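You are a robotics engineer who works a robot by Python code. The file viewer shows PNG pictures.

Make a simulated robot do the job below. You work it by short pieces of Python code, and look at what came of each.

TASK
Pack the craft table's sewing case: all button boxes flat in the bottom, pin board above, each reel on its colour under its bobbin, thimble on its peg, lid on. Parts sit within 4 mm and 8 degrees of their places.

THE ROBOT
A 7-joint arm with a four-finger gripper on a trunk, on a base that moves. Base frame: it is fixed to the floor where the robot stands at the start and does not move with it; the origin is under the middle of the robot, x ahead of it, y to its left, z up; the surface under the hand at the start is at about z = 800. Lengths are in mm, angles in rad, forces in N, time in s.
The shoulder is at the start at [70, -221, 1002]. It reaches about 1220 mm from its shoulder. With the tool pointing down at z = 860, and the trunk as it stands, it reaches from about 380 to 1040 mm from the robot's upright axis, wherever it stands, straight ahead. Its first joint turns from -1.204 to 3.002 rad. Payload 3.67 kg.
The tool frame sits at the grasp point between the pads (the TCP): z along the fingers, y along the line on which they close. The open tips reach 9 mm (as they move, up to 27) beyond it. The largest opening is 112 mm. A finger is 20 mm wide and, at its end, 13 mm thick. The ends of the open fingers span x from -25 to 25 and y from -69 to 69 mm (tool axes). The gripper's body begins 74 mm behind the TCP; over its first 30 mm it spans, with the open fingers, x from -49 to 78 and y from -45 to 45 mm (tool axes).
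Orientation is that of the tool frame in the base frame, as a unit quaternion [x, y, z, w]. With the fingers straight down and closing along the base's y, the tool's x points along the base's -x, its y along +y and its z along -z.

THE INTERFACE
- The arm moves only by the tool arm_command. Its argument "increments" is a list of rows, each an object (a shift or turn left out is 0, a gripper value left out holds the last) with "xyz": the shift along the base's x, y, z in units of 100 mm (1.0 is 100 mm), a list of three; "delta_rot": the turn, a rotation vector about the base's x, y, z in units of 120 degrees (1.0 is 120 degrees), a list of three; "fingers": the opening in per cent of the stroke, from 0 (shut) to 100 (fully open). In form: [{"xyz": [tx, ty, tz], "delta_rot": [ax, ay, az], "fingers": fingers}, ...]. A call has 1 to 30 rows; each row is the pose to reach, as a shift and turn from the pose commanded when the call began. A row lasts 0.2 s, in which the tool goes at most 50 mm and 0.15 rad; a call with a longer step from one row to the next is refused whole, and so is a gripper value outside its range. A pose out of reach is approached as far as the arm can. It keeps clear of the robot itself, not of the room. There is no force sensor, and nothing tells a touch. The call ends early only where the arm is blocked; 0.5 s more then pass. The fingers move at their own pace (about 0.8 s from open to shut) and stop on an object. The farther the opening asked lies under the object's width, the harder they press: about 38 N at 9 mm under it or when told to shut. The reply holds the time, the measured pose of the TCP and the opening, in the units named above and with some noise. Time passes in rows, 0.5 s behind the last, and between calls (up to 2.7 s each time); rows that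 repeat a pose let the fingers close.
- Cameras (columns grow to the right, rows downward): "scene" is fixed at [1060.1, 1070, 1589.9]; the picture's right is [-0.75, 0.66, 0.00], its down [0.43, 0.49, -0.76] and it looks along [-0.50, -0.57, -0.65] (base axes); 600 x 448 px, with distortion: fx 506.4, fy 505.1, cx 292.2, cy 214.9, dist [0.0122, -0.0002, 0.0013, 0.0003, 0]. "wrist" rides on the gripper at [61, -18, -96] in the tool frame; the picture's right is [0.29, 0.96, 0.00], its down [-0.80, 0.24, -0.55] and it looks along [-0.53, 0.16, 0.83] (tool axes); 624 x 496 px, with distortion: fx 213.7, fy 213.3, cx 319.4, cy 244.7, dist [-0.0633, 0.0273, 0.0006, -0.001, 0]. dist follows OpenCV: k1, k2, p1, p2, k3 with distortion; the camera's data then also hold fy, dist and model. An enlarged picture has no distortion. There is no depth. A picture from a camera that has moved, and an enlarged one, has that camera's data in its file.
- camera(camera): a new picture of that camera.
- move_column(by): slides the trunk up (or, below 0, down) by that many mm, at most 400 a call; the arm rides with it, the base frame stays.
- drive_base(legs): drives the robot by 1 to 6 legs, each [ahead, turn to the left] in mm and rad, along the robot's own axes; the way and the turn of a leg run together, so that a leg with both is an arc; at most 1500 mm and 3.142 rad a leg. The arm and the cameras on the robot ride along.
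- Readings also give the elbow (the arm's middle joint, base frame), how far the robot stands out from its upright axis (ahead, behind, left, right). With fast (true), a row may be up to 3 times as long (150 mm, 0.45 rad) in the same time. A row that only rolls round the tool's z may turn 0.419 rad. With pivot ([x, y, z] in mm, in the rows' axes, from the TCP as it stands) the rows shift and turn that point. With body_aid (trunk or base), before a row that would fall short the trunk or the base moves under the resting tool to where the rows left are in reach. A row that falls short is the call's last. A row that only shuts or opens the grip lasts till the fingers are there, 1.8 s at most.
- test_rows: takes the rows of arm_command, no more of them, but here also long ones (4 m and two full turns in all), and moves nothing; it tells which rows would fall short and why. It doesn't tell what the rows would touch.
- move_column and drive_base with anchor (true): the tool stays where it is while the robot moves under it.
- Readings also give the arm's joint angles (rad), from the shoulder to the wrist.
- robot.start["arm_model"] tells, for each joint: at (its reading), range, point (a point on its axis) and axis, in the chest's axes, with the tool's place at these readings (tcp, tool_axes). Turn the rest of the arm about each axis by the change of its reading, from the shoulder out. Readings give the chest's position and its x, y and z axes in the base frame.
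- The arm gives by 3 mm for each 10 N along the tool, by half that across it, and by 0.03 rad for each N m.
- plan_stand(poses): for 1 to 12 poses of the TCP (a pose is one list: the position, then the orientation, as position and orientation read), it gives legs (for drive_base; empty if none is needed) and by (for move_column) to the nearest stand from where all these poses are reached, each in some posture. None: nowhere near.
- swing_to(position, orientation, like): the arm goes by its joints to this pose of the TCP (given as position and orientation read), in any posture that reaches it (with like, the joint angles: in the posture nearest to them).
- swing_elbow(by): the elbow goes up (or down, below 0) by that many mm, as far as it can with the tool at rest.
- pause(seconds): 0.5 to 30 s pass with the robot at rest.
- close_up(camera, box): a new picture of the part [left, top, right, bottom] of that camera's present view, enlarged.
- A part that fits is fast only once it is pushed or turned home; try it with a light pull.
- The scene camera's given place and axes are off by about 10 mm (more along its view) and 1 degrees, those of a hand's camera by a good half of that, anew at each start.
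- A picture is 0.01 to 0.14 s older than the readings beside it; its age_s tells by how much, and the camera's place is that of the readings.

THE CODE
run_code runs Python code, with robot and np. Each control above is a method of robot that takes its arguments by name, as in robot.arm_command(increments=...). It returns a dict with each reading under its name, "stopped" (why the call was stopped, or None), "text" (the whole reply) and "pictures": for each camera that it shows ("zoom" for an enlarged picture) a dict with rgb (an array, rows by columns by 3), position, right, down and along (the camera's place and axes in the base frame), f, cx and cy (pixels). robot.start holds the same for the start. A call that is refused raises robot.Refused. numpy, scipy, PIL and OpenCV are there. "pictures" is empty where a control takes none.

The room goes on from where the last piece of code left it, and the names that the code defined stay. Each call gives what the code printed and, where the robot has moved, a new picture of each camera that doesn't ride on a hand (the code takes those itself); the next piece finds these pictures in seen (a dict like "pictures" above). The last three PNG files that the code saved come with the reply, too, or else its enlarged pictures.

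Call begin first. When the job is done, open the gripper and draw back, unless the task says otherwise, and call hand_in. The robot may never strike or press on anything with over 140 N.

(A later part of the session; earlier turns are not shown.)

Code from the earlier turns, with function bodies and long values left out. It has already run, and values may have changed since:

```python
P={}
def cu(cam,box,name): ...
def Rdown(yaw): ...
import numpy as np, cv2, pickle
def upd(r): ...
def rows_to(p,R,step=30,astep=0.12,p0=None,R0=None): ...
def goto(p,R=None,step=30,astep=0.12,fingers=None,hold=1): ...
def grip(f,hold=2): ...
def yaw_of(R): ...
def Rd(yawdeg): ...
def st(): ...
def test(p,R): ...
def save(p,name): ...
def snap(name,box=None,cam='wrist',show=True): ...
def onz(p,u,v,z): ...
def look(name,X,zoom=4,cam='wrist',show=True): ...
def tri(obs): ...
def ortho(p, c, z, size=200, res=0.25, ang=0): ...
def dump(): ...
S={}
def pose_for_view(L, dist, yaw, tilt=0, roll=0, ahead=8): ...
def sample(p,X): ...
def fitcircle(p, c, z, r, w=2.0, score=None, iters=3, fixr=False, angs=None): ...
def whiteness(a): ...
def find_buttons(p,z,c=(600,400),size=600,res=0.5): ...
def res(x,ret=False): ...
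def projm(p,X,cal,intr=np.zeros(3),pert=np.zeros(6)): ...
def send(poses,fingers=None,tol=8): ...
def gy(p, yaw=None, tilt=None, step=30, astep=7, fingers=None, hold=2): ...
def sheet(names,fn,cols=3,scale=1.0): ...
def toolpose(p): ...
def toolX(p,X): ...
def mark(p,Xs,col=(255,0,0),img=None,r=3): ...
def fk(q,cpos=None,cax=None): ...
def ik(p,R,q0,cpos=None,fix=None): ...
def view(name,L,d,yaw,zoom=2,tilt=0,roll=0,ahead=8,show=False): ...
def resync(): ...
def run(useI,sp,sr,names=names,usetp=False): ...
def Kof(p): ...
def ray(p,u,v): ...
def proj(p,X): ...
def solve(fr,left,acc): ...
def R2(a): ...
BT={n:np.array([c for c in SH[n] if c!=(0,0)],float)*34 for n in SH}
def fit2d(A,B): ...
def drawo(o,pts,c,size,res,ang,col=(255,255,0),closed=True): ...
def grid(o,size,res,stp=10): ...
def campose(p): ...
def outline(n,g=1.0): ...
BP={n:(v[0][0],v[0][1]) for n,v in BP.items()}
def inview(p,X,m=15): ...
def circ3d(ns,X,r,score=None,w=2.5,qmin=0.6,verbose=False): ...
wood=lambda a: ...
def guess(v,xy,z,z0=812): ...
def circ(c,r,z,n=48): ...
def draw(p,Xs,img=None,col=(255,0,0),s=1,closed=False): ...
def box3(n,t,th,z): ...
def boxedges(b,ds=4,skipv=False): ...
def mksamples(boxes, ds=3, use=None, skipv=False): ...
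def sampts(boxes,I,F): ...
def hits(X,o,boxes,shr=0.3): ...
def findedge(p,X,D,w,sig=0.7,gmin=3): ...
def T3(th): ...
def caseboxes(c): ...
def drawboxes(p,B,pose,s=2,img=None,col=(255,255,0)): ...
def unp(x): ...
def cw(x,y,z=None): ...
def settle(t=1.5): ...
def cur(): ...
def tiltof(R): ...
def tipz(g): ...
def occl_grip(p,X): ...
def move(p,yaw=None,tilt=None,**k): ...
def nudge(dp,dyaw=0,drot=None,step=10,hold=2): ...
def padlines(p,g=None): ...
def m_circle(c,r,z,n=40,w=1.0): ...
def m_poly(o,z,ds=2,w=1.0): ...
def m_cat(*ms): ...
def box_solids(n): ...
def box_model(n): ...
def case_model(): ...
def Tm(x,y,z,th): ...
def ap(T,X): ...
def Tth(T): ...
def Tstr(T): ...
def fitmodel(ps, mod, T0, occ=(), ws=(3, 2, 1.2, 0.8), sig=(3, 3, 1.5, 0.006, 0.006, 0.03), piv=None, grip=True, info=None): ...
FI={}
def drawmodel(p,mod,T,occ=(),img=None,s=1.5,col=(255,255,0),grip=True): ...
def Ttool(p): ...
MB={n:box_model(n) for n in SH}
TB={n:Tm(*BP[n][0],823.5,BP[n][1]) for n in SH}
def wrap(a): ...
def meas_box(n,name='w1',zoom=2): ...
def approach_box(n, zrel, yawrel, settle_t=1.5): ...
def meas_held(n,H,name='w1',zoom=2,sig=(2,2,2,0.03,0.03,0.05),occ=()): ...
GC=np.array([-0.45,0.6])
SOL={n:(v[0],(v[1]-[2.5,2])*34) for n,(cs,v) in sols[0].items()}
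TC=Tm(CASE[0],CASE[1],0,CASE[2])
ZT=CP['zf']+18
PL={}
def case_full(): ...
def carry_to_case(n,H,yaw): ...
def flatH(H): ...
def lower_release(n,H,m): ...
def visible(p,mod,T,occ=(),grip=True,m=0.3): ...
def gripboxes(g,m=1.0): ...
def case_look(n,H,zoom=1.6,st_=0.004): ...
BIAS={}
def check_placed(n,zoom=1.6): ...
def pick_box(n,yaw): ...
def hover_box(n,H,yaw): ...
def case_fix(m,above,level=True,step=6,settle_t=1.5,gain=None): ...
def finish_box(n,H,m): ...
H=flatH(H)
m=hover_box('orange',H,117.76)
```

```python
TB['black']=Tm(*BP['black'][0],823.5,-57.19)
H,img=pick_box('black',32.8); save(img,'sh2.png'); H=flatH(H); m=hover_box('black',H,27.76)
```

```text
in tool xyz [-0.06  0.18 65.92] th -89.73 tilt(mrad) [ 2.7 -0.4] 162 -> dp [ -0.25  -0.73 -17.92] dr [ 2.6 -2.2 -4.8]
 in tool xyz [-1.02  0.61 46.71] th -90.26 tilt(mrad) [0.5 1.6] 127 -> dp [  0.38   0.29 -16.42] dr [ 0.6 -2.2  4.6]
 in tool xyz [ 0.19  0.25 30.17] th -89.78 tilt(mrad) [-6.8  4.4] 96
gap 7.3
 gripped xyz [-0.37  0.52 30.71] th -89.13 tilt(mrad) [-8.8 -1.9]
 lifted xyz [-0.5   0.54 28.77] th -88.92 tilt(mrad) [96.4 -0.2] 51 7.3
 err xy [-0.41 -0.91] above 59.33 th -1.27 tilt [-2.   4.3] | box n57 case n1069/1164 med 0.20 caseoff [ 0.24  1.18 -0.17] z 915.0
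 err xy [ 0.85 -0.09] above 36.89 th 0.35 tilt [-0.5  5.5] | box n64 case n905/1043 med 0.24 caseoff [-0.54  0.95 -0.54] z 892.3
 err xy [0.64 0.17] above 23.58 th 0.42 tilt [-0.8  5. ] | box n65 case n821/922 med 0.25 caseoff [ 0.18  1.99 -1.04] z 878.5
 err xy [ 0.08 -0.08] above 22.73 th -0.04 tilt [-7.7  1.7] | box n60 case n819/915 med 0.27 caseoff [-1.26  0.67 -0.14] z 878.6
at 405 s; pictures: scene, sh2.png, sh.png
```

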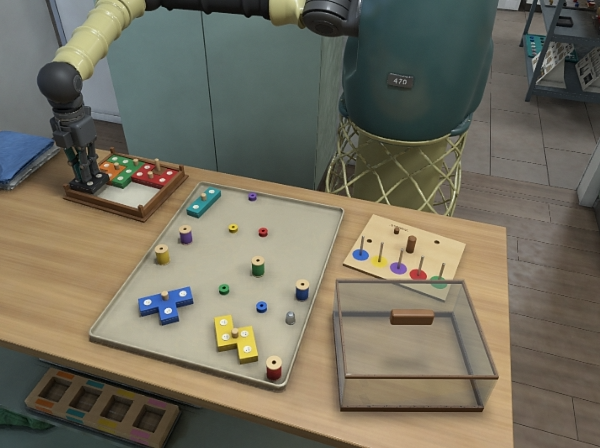

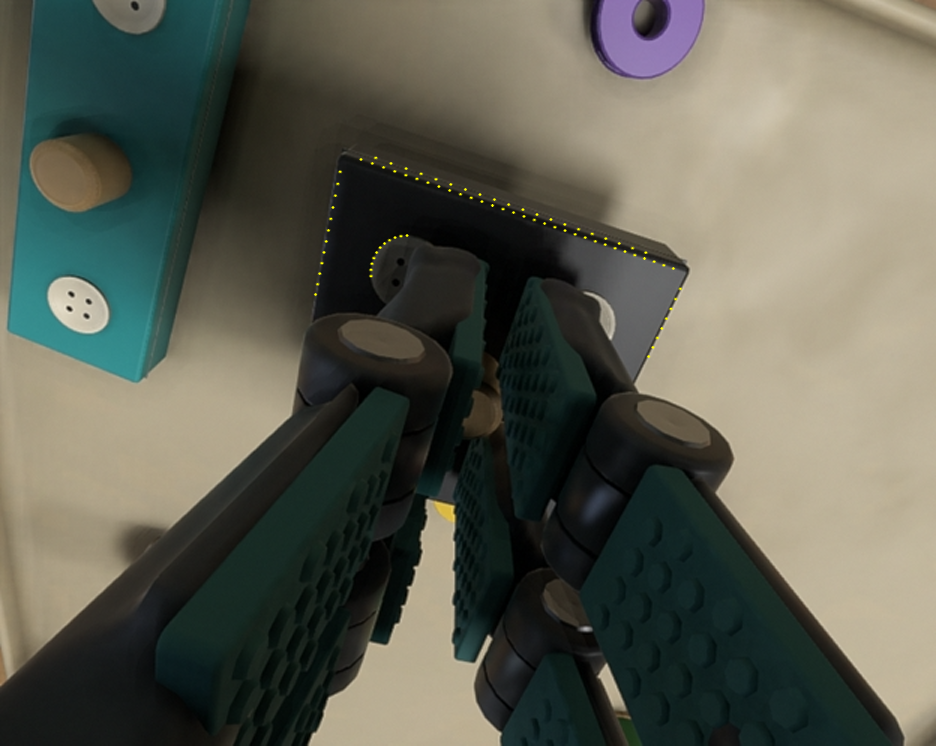

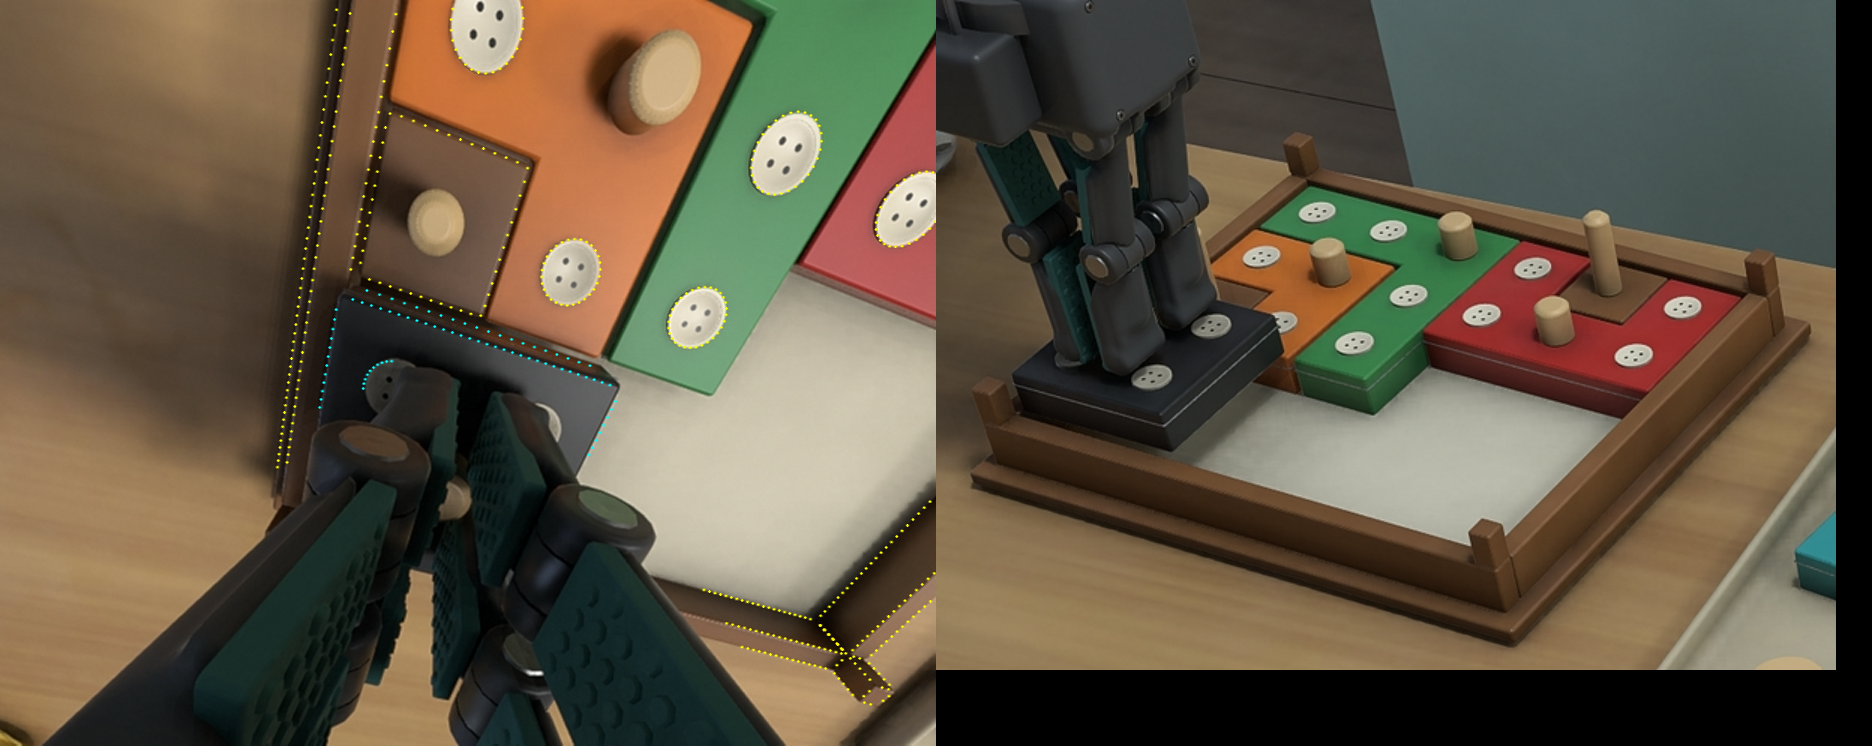

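```python
H[:3,3]=[-0.42,0.58,30.4]
m=case_look('black',H); print(Tstr(m['H']))
def scene_check(n,m):
    s=look('s1',cw(*SOL[n][1],840),6,cam='scene',show=False); s['pert']=P['s_case']['pert']
    gb=[(gripboxes(S['gap']),Ttool(m['p']),1.5)]; T0=TC@m['rel']; mc=case_full()
    Tc=fitmodel(s,mc,TC,occ=gb+[(MB[n]['B'],T0,2)],sig=(1,1,0.1,1e-4,1e-4,0.003),ws=(1.5,1,0.7))
    Tb=fitmodel(s,MB[n],T0,occ=gb+[(mc['B'],TC)],sig=(2,2,0.1,0.002,0.002,0.03),ws=(1.5,1,0.7)); rel=np.linalg.inv(Tc)@Tb
    print(' scene: err',(rel[:2,3]-SOL[n][1]).round(2),'th %.2f'%wrap(Tth(rel)-SOL[n][0]),FI)
    return drawmodel(s,MB[n],Tb,occ=gb+[(mc['B'],TC)])
sheet([m['img'],scene_check('black',m)],'sh.png',2)
```

```text
err xy [0.14 0.11] above 21.40 th -0.16 tilt [-7.1  2.8] | box n67 case n820/914 med 0.26 caseoff [-1.26  0.67 -0.14] z 878.6
xyz [-0.64  0.3  30.3 ] th -89.52 tilt(mrad) [-0.9 -0.1]
 scene: err [-0.97  0.42] th 0.43 {'n': 117, 'inl': 115, 'med': 0.23, 'sd': array([0.15, 0.23, 0.1 , 1.94, 1.91, 6.74])}
at 405 s; pictures: sh.png
```

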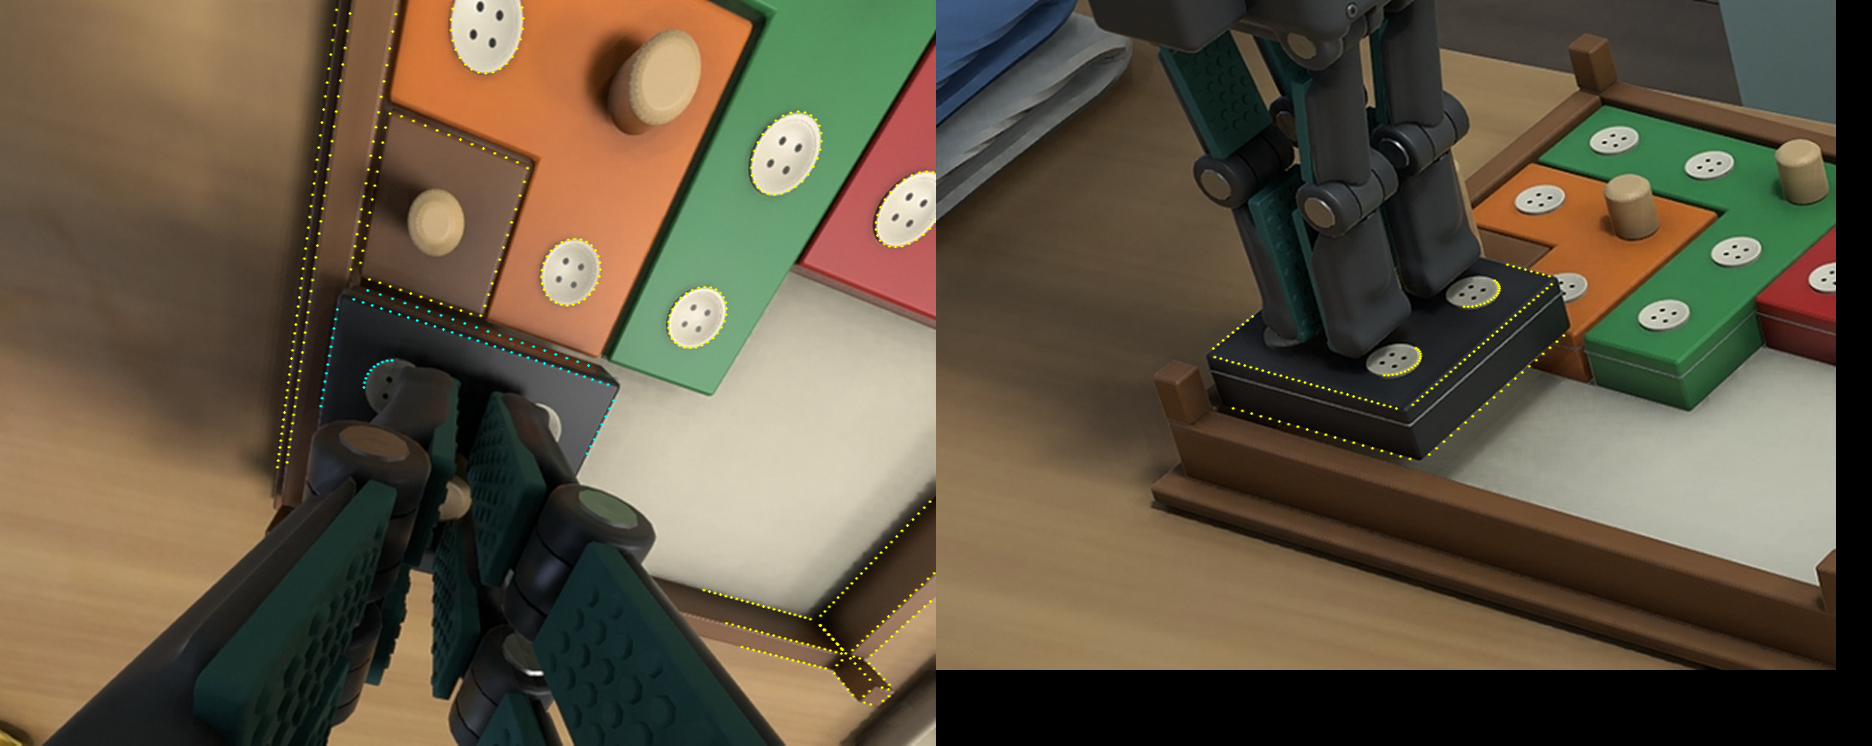

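```python
BIAS['black']=np.array([0.3,-0.1]); m=case_look('black',H); finish_box('black',H,m)
```

```text
err xy [-0.18  0.19] above 21.40 th -0.11 tilt [-7.1  3.2] | box n71 case n820/913 med 0.27 caseoff [-1.26  0.67 -0.14] z 878.6
 err xy [-0.8   0.58] above 11.91 th 0.29 tilt [ 1.9 -0.3] | box n64 case n728/815 med 0.26 caseoff [-0.16  0.84 -0.71] z 868.4
 err xy [-0.54  0.43] above 3.24 th 0.19 tilt [ 1.9 -0.6] | box n56 case n684/762 med 0.26 caseoff [ 0.31  0.38 -0.24] z 860.3
 err xy [-0.64 -1.73] above 0.39 th 0.11 tilt [ 2.1 -0.1] | box n53 case n635/734 med 0.30 caseoff [ 0.85  0.84 -0.46] z 857.4
Traceback (most recent call last):
  File "code48", line 1, in <module>
    BIAS['black']=np.array([0.3,-0.1]); m=case_look('black',H); finish_box('black',H,m)
                                                                ~~~~~~~~~~^^^^^^^^^^^^^
  File "code43", line 12, in finish_box
    m=lower_release(n,H,m); img=check_placed(n)
  File "code39", line 5, in lower_release
    assert np.abs(m['e'][:2]).max()<1.3 and abs(m['e'][2]-ab)<1.6, 'off'
           ^^^^^^^^^^^^^^^^^^^^^^^^^^^^^^^^^^^^^^^^^^^^^^^^^^^^^^
AssertionError: off
at 412 s; pictures: scene, 577_zoom.png, 582_zoom.png, 587_zoom.png
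```

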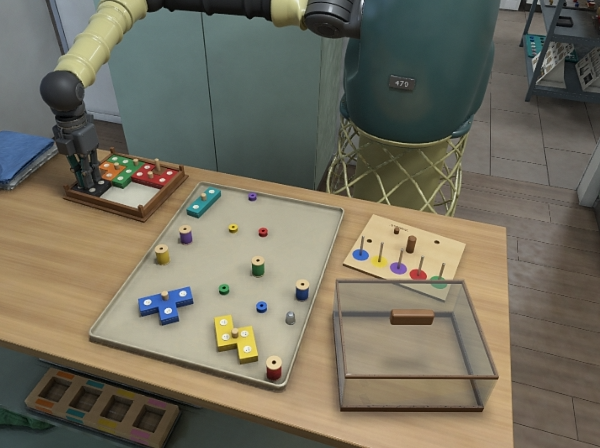

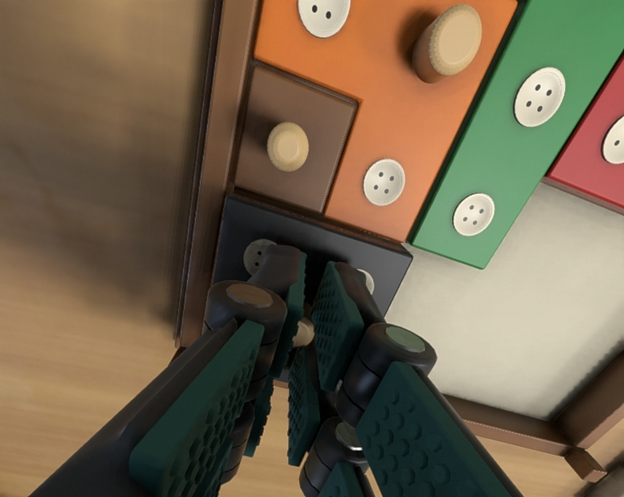

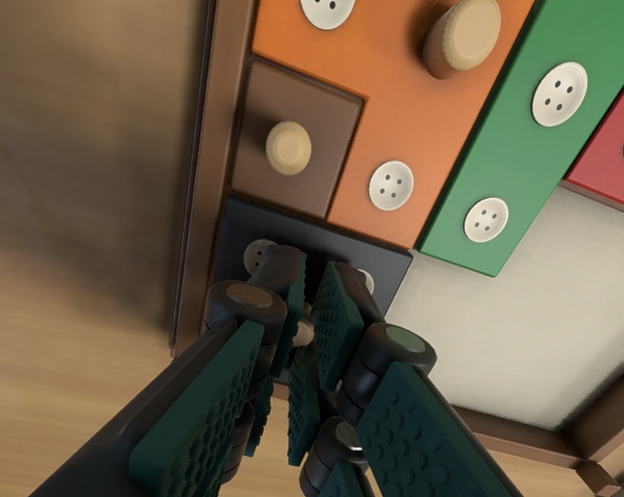

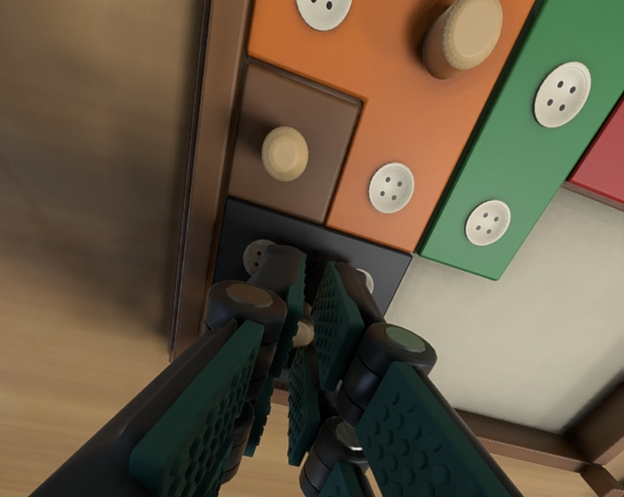

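```python
m=case_look('black',H); print(Tstr(m['H']),Tstr(H))
rel=np.linalg.inv(m['Tc'])@Ttool(m['p'])@H; print(rel[:2,3]-SOL['black'][1],rel[2,3]-ZT)
sheet([m['img'],scene_check('black',m)],'sh.png',2)
```

```text
err xy [-0.64 -1.73] above 0.41 th 0.12 tilt [ 2.1 -0.3] | box n51 case n633/730 med 0.30 caseoff [ 0.85  0.83 -0.47] z 857.4
xyz [ 0.51  0.61 30.45] th -90.22 tilt(mrad) [0.3 0.7] xyz [-0.42  0.58 30.4 ] th -88.91 tilt(mrad) [ 0.2 -0. ]
[-0.312 -0.901] 0.4537909510489726
 scene: err [-0.83 -0.63] th -0.34 {'n': 74, 'inl': 64, 'med': 0.29, 'sd': array([0.18, 0.24, 0.1 , 1.96, 1.94, 7.82])}
at 412 s; pictures: sh.png
```

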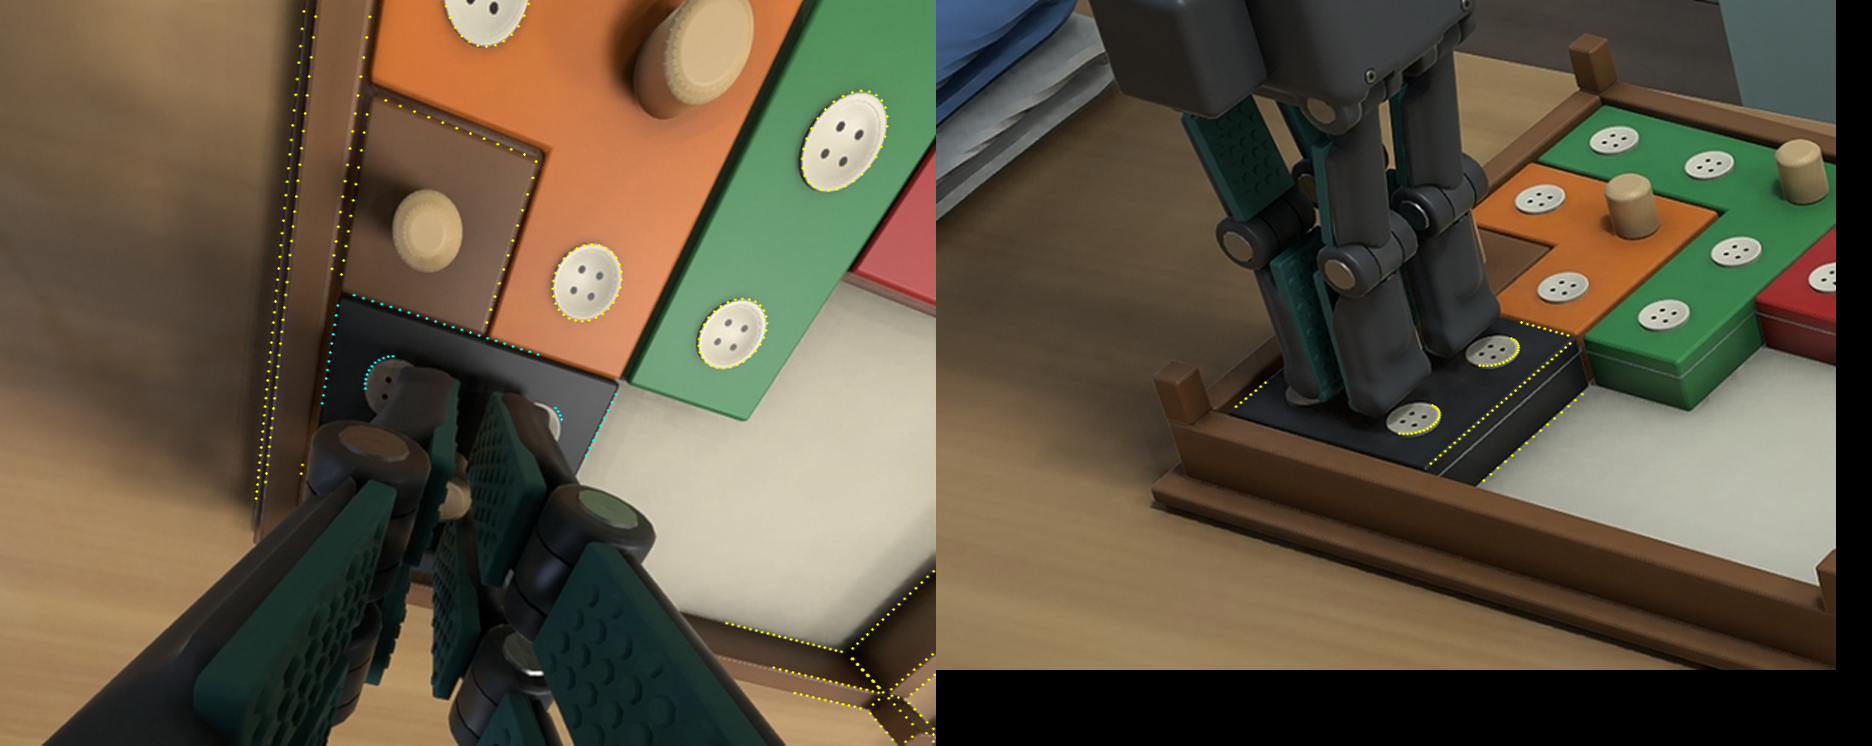

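```python
nudge(TC[:3,:3]@np.array([0.5,0.5,-0.2])); settle(1)
def release_box(n):
    grip(16,4); settle(0.5)
    nudge([0,0,20],step=5); nudge([0,0,50],step=15); grip(27,2); settle(1.5)
    img=check_placed(n)
    s=look('s1',cw(0,0,825),4.5,cam='scene',show=False)
    sheet([img,cv2.resize(s['rgb'],None,fx=1.5,fy=1.5)],'sh.png',2,0.8)
release_box('black')
def case_look(n,H,zoom=1.6,st_=0.004):
    f0=snap('wf',show=False); H=H.copy(); H[:2,3]=GC; T0=Ttool(f0)@H
    p=look('w1',toolX(f0,[20,0,45]),zoom,show=False)
    mc=case_full()
    Tb=fitmodel(p,MB[n],T0,sig=(0.06,0.06,0.15,st_,st_,0.02),occ=[(mc['B'],TC)],ws=(1.2,0.8,0.6)); fb=dict(FI)
    piv=np.r_[Tb[:2,3],820]
    Tc=fitmodel([p,f0],mc,TC,occ=[(MB[n]['B'],Tb,2.0)],sig=(2,2,1.0,0.003,0.003,0.006),piv=piv,ws=(3,2,1.2,0.8,0.6)); fc=dict(FI)
    rel=np.linalg.inv(Tc)@Tb; k,xy=SOL[n]
    e=np.r_[rel[:2,3]-xy-BIAS.get(n,0),rel[2,3]-ZT,wrap(Tth(rel)-k)]
    print(' err xy %s above %.2f th %.2f tilt %s | box n%d case n%d/%d med %.2f caseoff %s z %.1f'%(e[:2].round(2),e[2],e[3],(rel[:2,2]*1000).round(1),fb['inl'],fc['inl'],fc['n'],fc['med'],(ap(Tc,[*xy,820])-ap(TC,[*xy,820])).round(2),toolpose(p)[0][2]))
    img=drawmodel(p,mc,Tc,occ=[(MB[n]['B'],Tb,2.0)]); img=drawmodel(p,MB[n],Tb,occ=[(mc['B'],TC)],img=img,col=(0,255,255))
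    return dict(p=p,Tb=Tb,Tc=Tc,e=e,rel=rel,img=img,H=np.linalg.inv(Ttool(p))@Tb)
def meas_held(n,H,name='w1',zoom=2,sig=(0.3,0.3,0.5,0.006,0.006,0.05),occ=()):
    f0=snap('tmp',show=False); T0=Ttool(f0)@H; c=ap(T0,[*BT[n].mean(0)*0.5,0]); p=look(name,c,zoom,show=False)
    T=fitmodel(p,MB[n],T0,sig=sig,occ=occ,ws=(2,1.2,0.8)); return p,T,np.linalg.inv(Ttool(p))@T
```

```text
placed black err [-0.15 -0.99] z -0.01 th 0.13 tilt [0.8 3.8] 180
at 421 s; pictures: scene, sh.png
```

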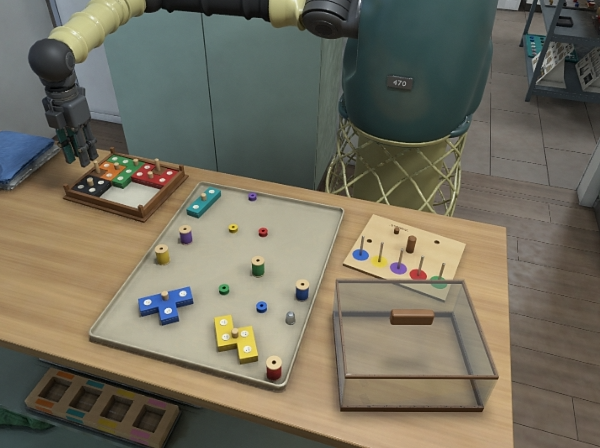

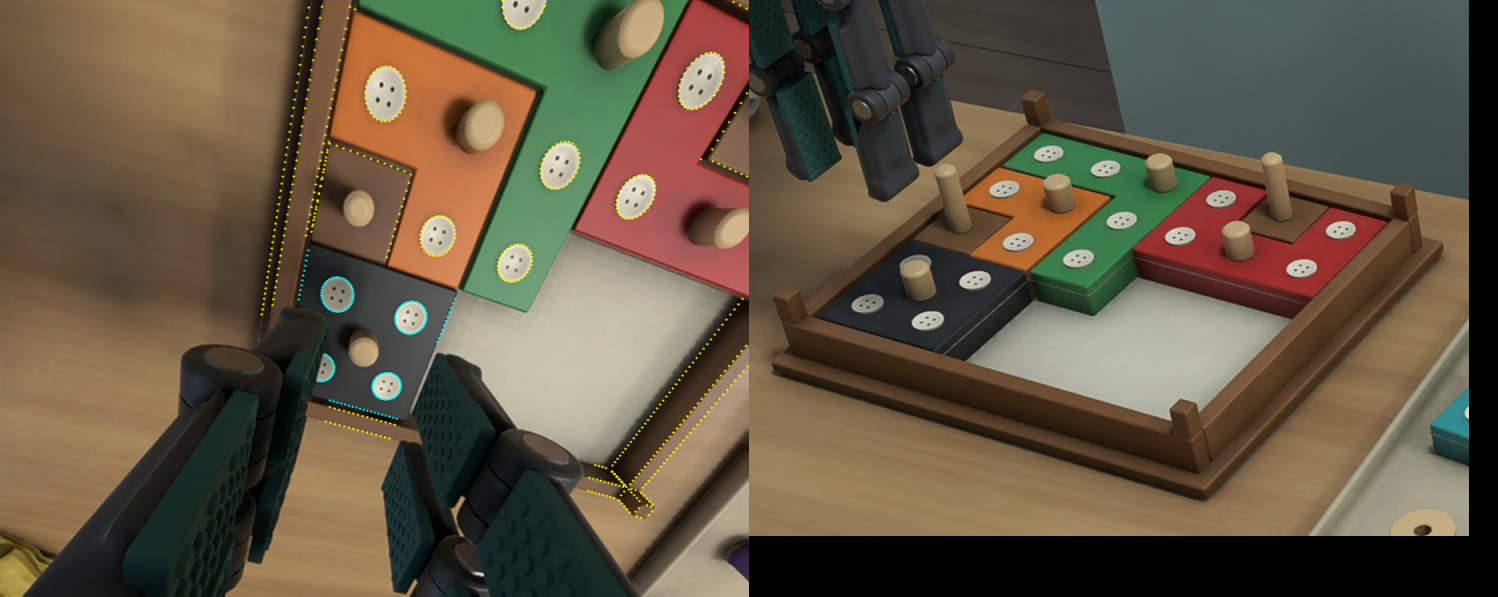

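```python
TB['yellow']=Tm(*BP['yellow'][0],823.5,-117.56)
H,img=pick_box('yellow',62.4); H=flatH(H); m=hover_box('yellow',H,117.76)
```

```text
in tool xyz [-0.42 -0.04 64.95] th -0.03 tilt(mrad) [-2.6  4.3] 217 -> dp [  0.39  -0.29 -16.95] dr [-0.6 -2.6  0.5]
 in tool xyz [-0.3   0.37 47.49] th -0.13 tilt(mrad) [-2.5  4.2] 178 -> dp [  0.02  -0.26 -17.19] dr [ 0.4 -2.4  2.2]
 in tool xyz [-0.83  1.07 30.79] th -0.11 tilt(mrad) [-0.5 -2.4] 152
gap 6.4
 gripped xyz [-0.07  0.58 29.82] th 0.23 tilt(mrad) [-3.3 -4.8]
 lifted xyz [-0.03  0.72 29.86] th -0.02 tilt(mrad) [-3.8 -4. ] 68 6.4
 err xy [ 0.94 -0.47] above 56.99 th -0.46 tilt [-1.9  2.2] | box n73 case n1355/1434 med 0.23 caseoff [ 0.04 -0.76  0.7 ] z 914.6
 err xy [-0.24 -0.28] above 38.09 th 0.06 tilt [-1.7  1. ] | box n76 case n1084/1179 med 0.24 caseoff [-0.34  0.45 -1.51] z 893.5
 err xy [-0.17  0.48] above 23.52 th 0.04 tilt [-1.1  0.8] | box n76 case n966/1056 med 0.25 caseoff [ 0.99  0.25 -0.17] z 880.2
 err xy [-0.02 -0.61] above 22.69 th 0.05 tilt [-1.2  0.7] | box n75 case n956/1049 med 0.24 caseoff [ 1.74  0.32 -0.45] z 879.1
at 461 s; pictures: scene, sh.png
```

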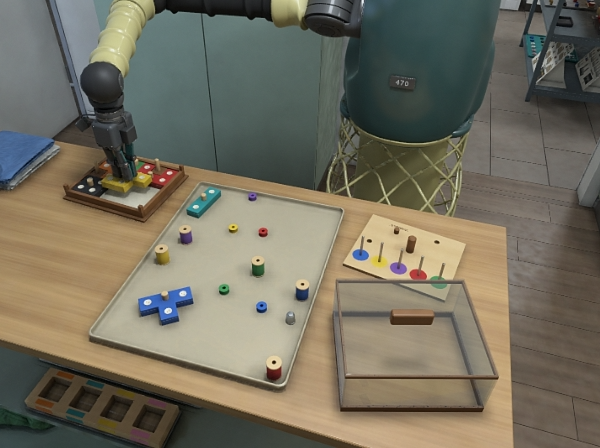

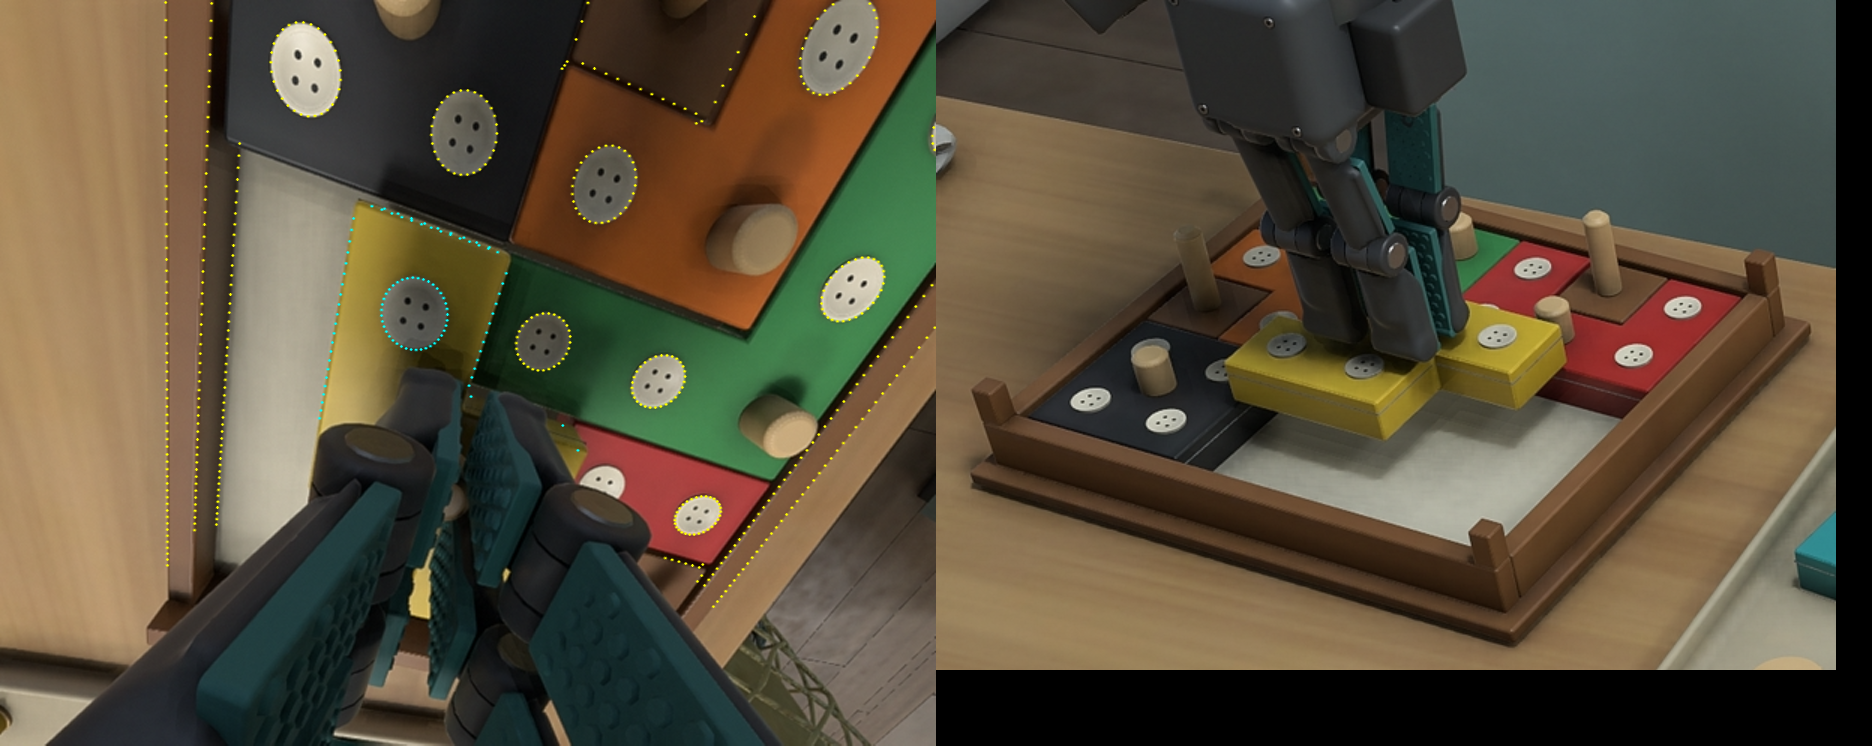

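```python
def lower_box(n,H,m):
    for ab in(12,2.5):
        case_fix(m,ab,level=(ab>5),step=4); m=case_look(n,H)
        assert np.abs(m['e'][:2]).max()<1.4 and abs(m['e'][2]-ab)<1.6, 'off'
    for k in range(2):
        if np.abs(m['e'][:2]).max()<0.5: break
        case_fix(m,1.5,level=False,step=4,gain=0.6); m=case_look(n,H)
    case_fix(m,0.2,level=False,step=4,gain=0.3); m=case_look(n,H)
    assert np.abs(m['e'][:2]).max()<1.5 and abs(m['e'][2])<1.5
    return m
m=lower_box('yellow',H,m); release_box('yellow')
```

```text
err xy [ 0.13 -0.31] above 11.93 th 0.07 tilt [-0.8  0.6] | box n69 case n903/998 med 0.25 caseoff [-0.16 -0.79 -0.19] z 868.6
 err xy [-0.46  0.02] above 2.75 th 0.12 tilt [0.2 0.4] | box n80 case n848/939 med 0.25 caseoff [-0.41 -0.01 -0.76] z 858.9
 err xy [-0.78 -0.21] above 1.04 th -0.27 tilt [ 1.  -0.4] | box n56 case n837/920 med 0.26 caseoff [-0.44 -1.09 -1.63] z 856.3
placed yellow err [-0.86 -0.3 ] z -0.48 th -0.21 tilt [0.1 3.3] 235
at 475 s; pictures: scene, sh.png
```

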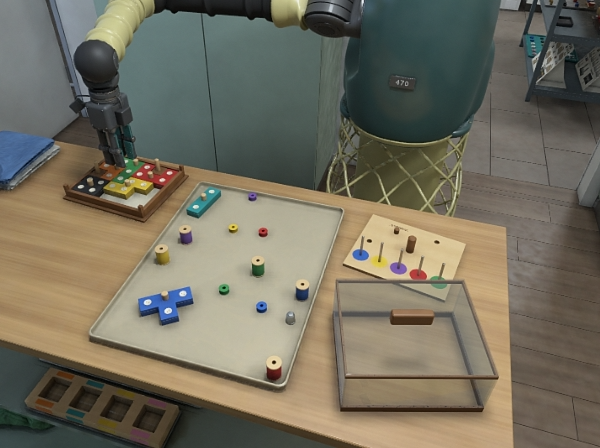

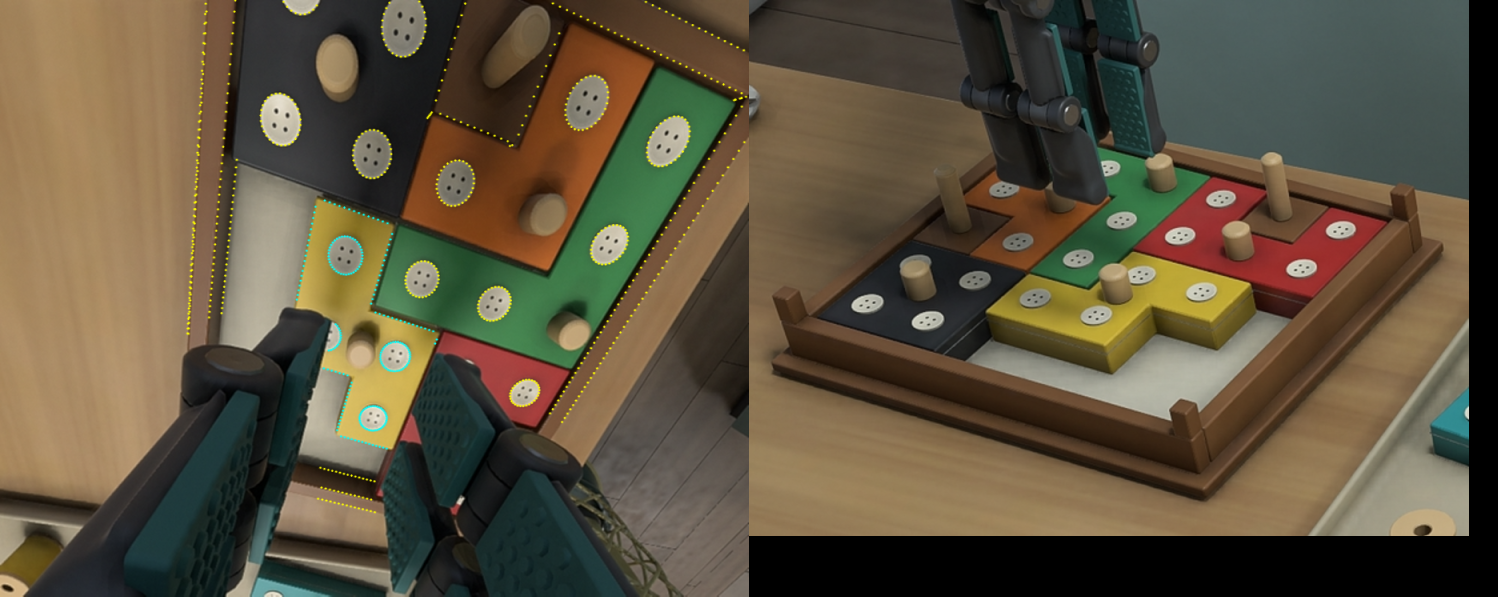

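```python
BIAS['blue']=np.array([-0.4,0.1])
H,img=pick_box('blue',158.9); H=flatH(H); m=hover_box('blue',H,27.76)
```

```text
in tool xyz [ 0.63  0.53 64.96] th -0.05 tilt(mrad) [-6.1 -3.8] 175 -> dp [  1.32  -0.12 -16.96] dr [-3.1  4.4  0.9]
 in tool xyz [-1.36  0.46 47.46] th -0.04 tilt(mrad) [-9.7  4.9] 164 -> dp [ -0.85   0.3  -17.16] dr [ 3.4 -1.1  0.8]
 in tool xyz [-0.89  0.9  29.89] th -0.02 tilt(mrad) [-8.9  7. ] 126
gap 7.6
 gripped xyz [-0.16  0.87 29.91] th -2.78 tilt(mrad) [-8.8 -6.5]
 lifted xyz [-0.15  0.84 30.07] th -2.84 tilt(mrad) [-13.5  -5.6] 114 7.6
 err xy [1.15 0.2 ] above 57.19 th 2.05 tilt [3.2 2.1] | box n120 case n1134/1213 med 0.23 caseoff [ 1.39  0.91 -0.72] z 913.7
 err xy [-0.2  -0.74] above 38.25 th 0.35 tilt [-0.8  2.2] | box n115 case n980/1075 med 0.24 caseoff [ 0.28  0.96 -0.48] z 895.0
 err xy [-0.29  0.05] above 23.09 th 0.35 tilt [-1.2  2.1] | box n116 case n888/1003 med 0.23 caseoff [ 0.6   0.28 -1.43] z 878.9
 err xy [0.06 0.01] above 22.61 th -0.15 tilt [-0.3  2.3] | box n115 case n889/1011 med 0.24 caseoff [ 0.39  1.15 -0.14] z 879.7
at 517 s; pictures: scene, sh.png
```

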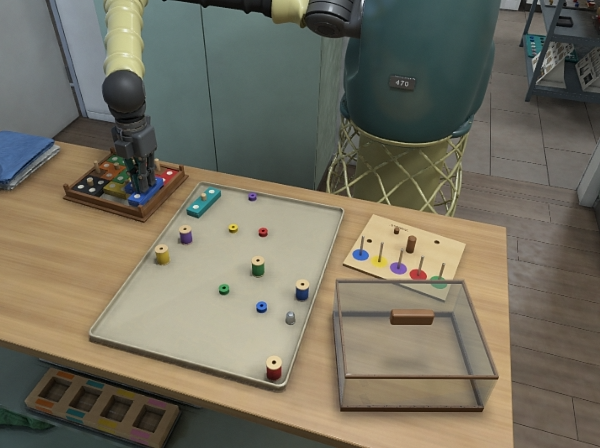

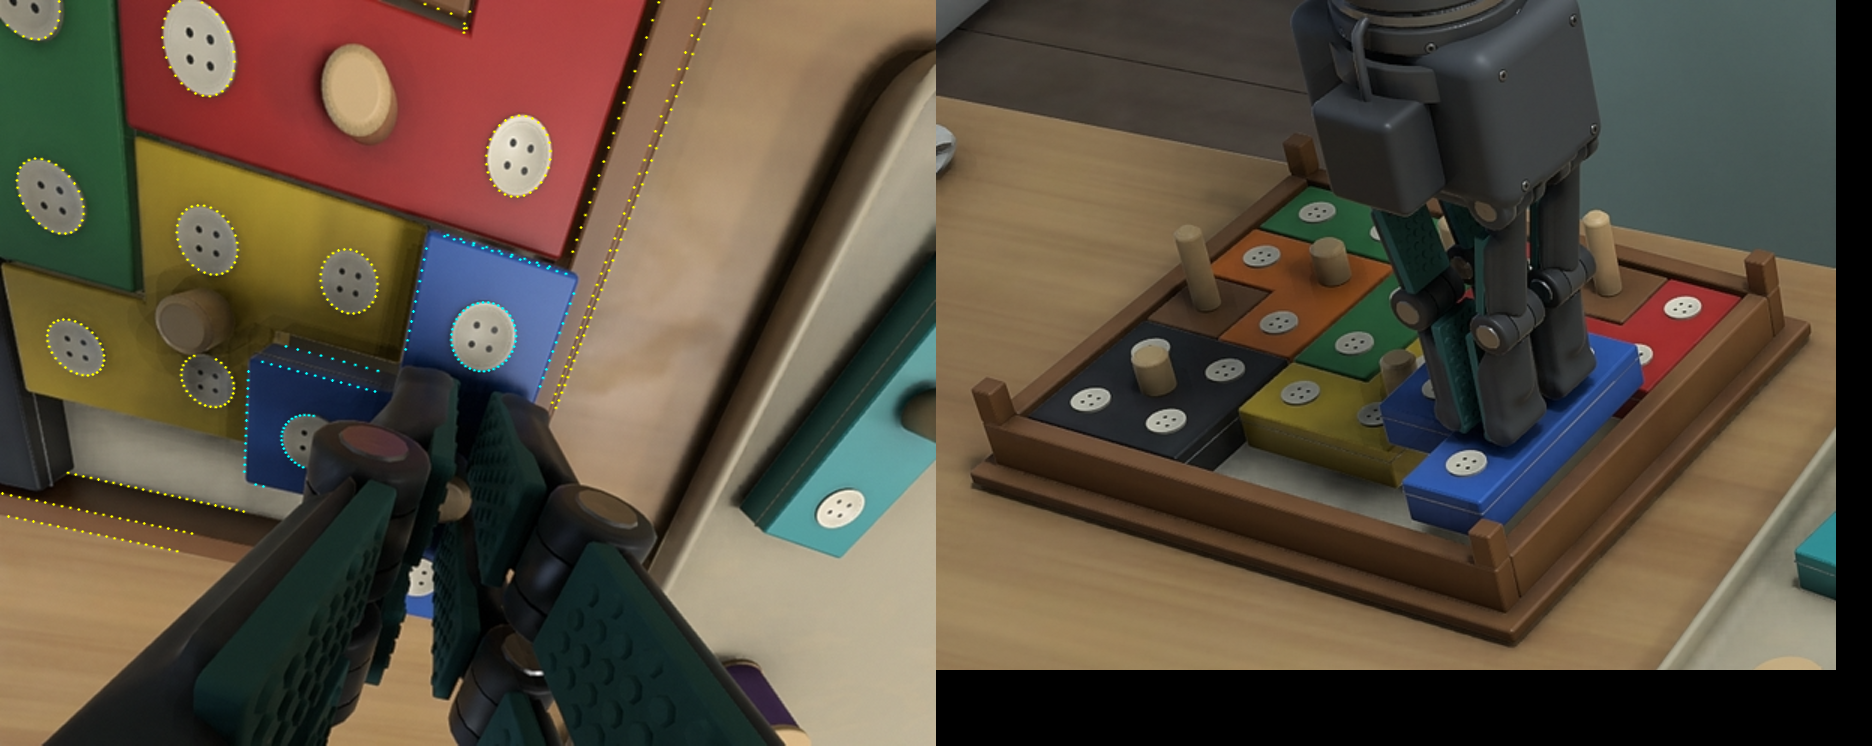

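```python
m=lower_box('blue',H,m); release_box('blue')
import shutil; shutil.copy('sh.png','sh2.png')
TB['teal']=Tm(*BP['teal'][0],823.5,23.13)
eb=PL['blue'][:2,3]-SOL['blue'][1]
BIAS['teal']=np.array([(eb[0]-0.15)/2,max(eb[1],-0.3)/2])
H,img=pick_box('teal',23.13); H=flatH(H); m=hover_box('teal',H,-62.24)
```

```text
err xy [ 0.23 -0.02] above 12.19 th -0.12 tilt [-0.   2.3] | box n114 case n765/882 med 0.25 caseoff [ 0.33 -0.24 -0.4 ] z 869.0
 err xy [ 0.62 -1.03] above 2.19 th -0.09 tilt [-1.9  0.2] | box n106 case n670/803 med 0.30 caseoff [-0.51  0.95  0.03] z 859.4
 err xy [-0.   -0.17] above 1.43 th -0.07 tilt [-1.9 -0.2] | box n113 case n629/786 med 0.30 caseoff [ 0.24  0.35 -0.16] z 858.5
 err xy [0.53 0.  ] above 0.29 th -0.04 tilt [-2.9 -0.9] | box n108 case n655/776 med 0.28 caseoff [0.22 1.29 0.33] z 857.8
placed blue err [-0.47  0.85] z -0.15 th 0.36 tilt [-4.7  2.5] 167
 in tool xyz [-1.42  0.65 65.47] th -179.92 tilt(mrad) [-2.  -5.5] 147 -> dp [  1.     0.06 -17.48] dr [ 5.7  2.1 -1.3]
 in tool xyz [ 0.52  0.68 48.58] th 179.74 tilt(mrad) [-6.3  3.4] 151 -> dp [ -0.86  -0.17 -18.28] dr [-2.8  1.3  4.5]
 in tool xyz [ 0.4   0.61 29.45] th 179.75 tilt(mrad) [-6.5  5.5] 107
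gap 6.4
 gripped xyz [-0.19  0.53 28.86] th 179.96 tilt(mrad) [1.1 3.8]
 lifted xyz [-0.27  0.78 28.96] th 179.62 tilt(mrad) [0.2 6.4] 64 6.4
 err xy [-0.   -0.54] above 58.55 th -0.12 tilt [-0.3 -2.8] | box n62 case n1275/1445 med 0.20 caseoff [-0.43  0.43 -1.53] z 913.0
 err xy [ 1.17 -0.79] above 38.77 th -0.09 tilt [ 0.4 -2.6] | box n66 case n1065/1187 med 0.21 caseoff [-0.02  1.09 -1.36] z 893.4
 err xy [-0.64  0.47] above 22.38 th -0.11 tilt [-0.1 -2.8] | box n70 case n922/1030 med 0.21 caseoff [ 0.88  0.79 -1.36] z 877.0
 err xy [0.12 0.09] above 22.69 th 0.38 tilt [ 0.8 -3.1] | box n50 case n931/1043 med 0.21 caseoff [-0.65  0.32 -0.99] z 877.7
at 567 s; pictures: scene, sh2.png, sh.png
```

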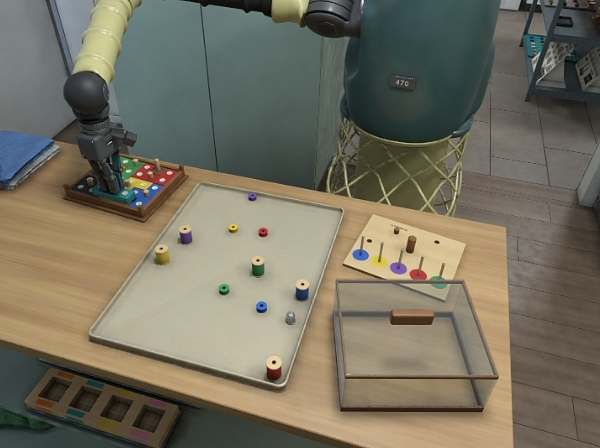

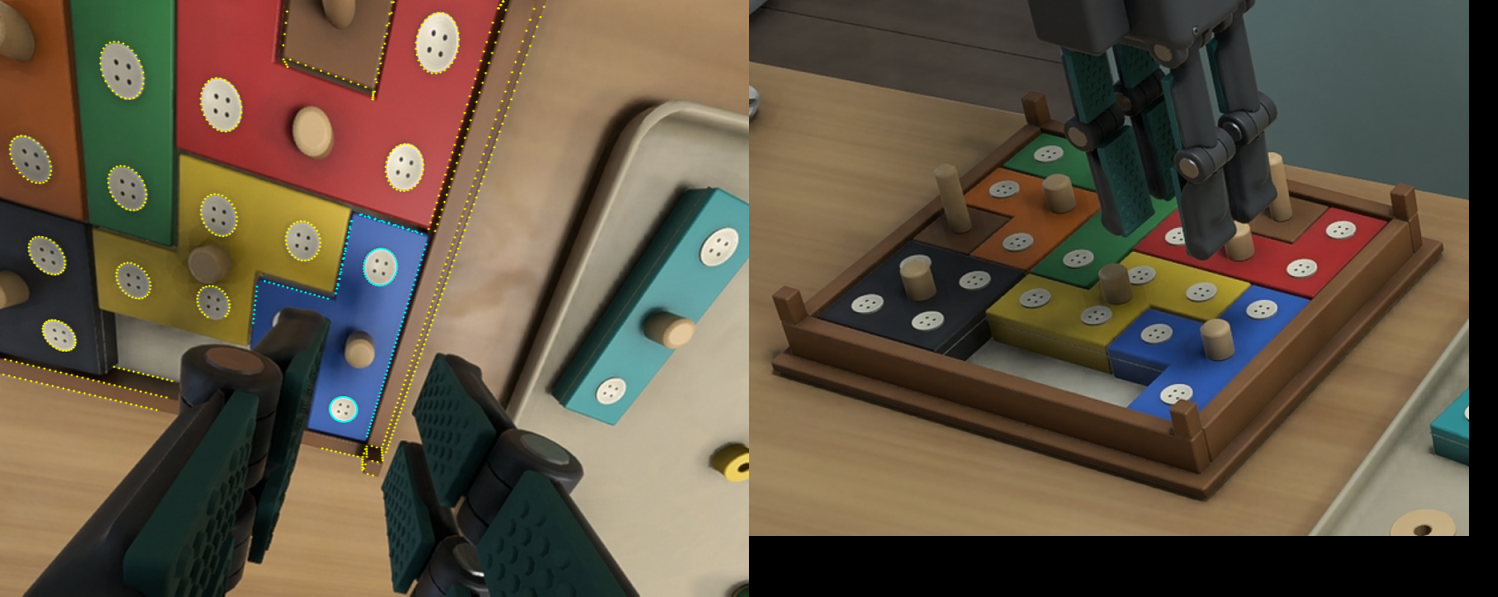

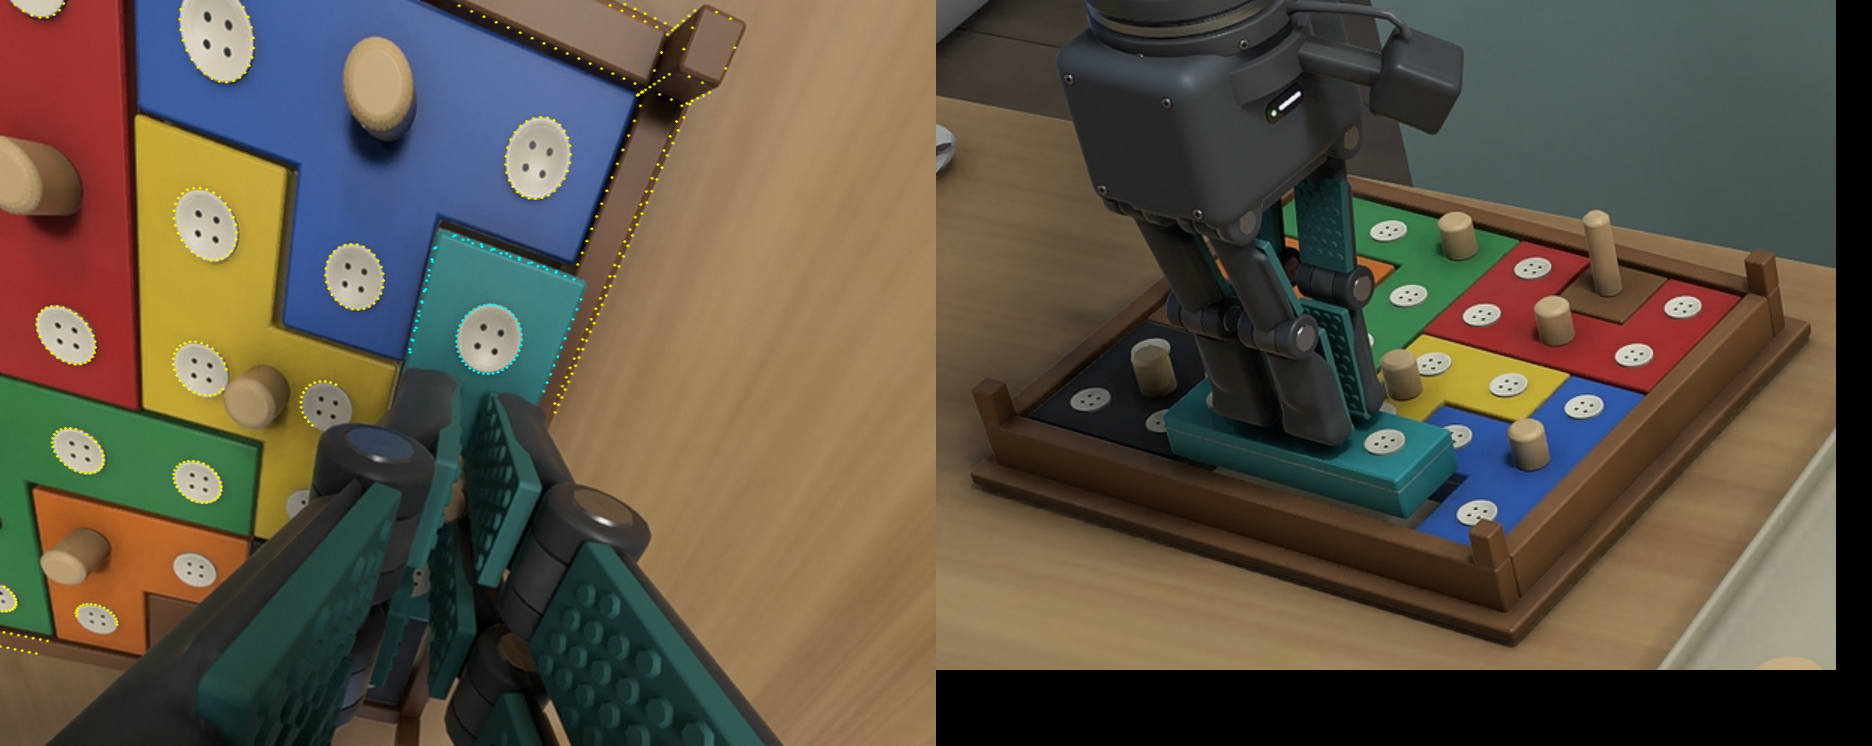

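```python
img=scene_check('teal',m)
m=lower_box('teal',H,m); release_box('teal')
```

```text
scene: err [-1.35  1.54] th 0.08 {'n': 127, 'inl': 118, 'med': 0.12, 'sd': array([0.17, 0.19, 0.1 , 1.84, 1.93, 5.63])}
 err xy [-0.41 -0.44] above 11.75 th -0.16 tilt [ 0.  -1.7] | box n50 case n810/962 med 0.26 caseoff [-0.87  0.25 -0.52] z 867.3
 err xy [ 0.26 -0.25] above 2.42 th -0.25 tilt [-0.2 -0.8] | box n64 case n766/881 med 0.27 caseoff [-0.58  0.24 -0.58] z 857.9
 err xy [ 0.06 -0.42] above 0.84 th 0.34 tilt [-0.7  0.3] | box n50 case n753/868 med 0.25 caseoff [-0.36  0.3  -0.73] z 856.1
placed teal err [-0.04  0.24] z 0.43 th 0.11 tilt [-1.  -0.1] 193
at 582 s; pictures: scene, sh.png
```

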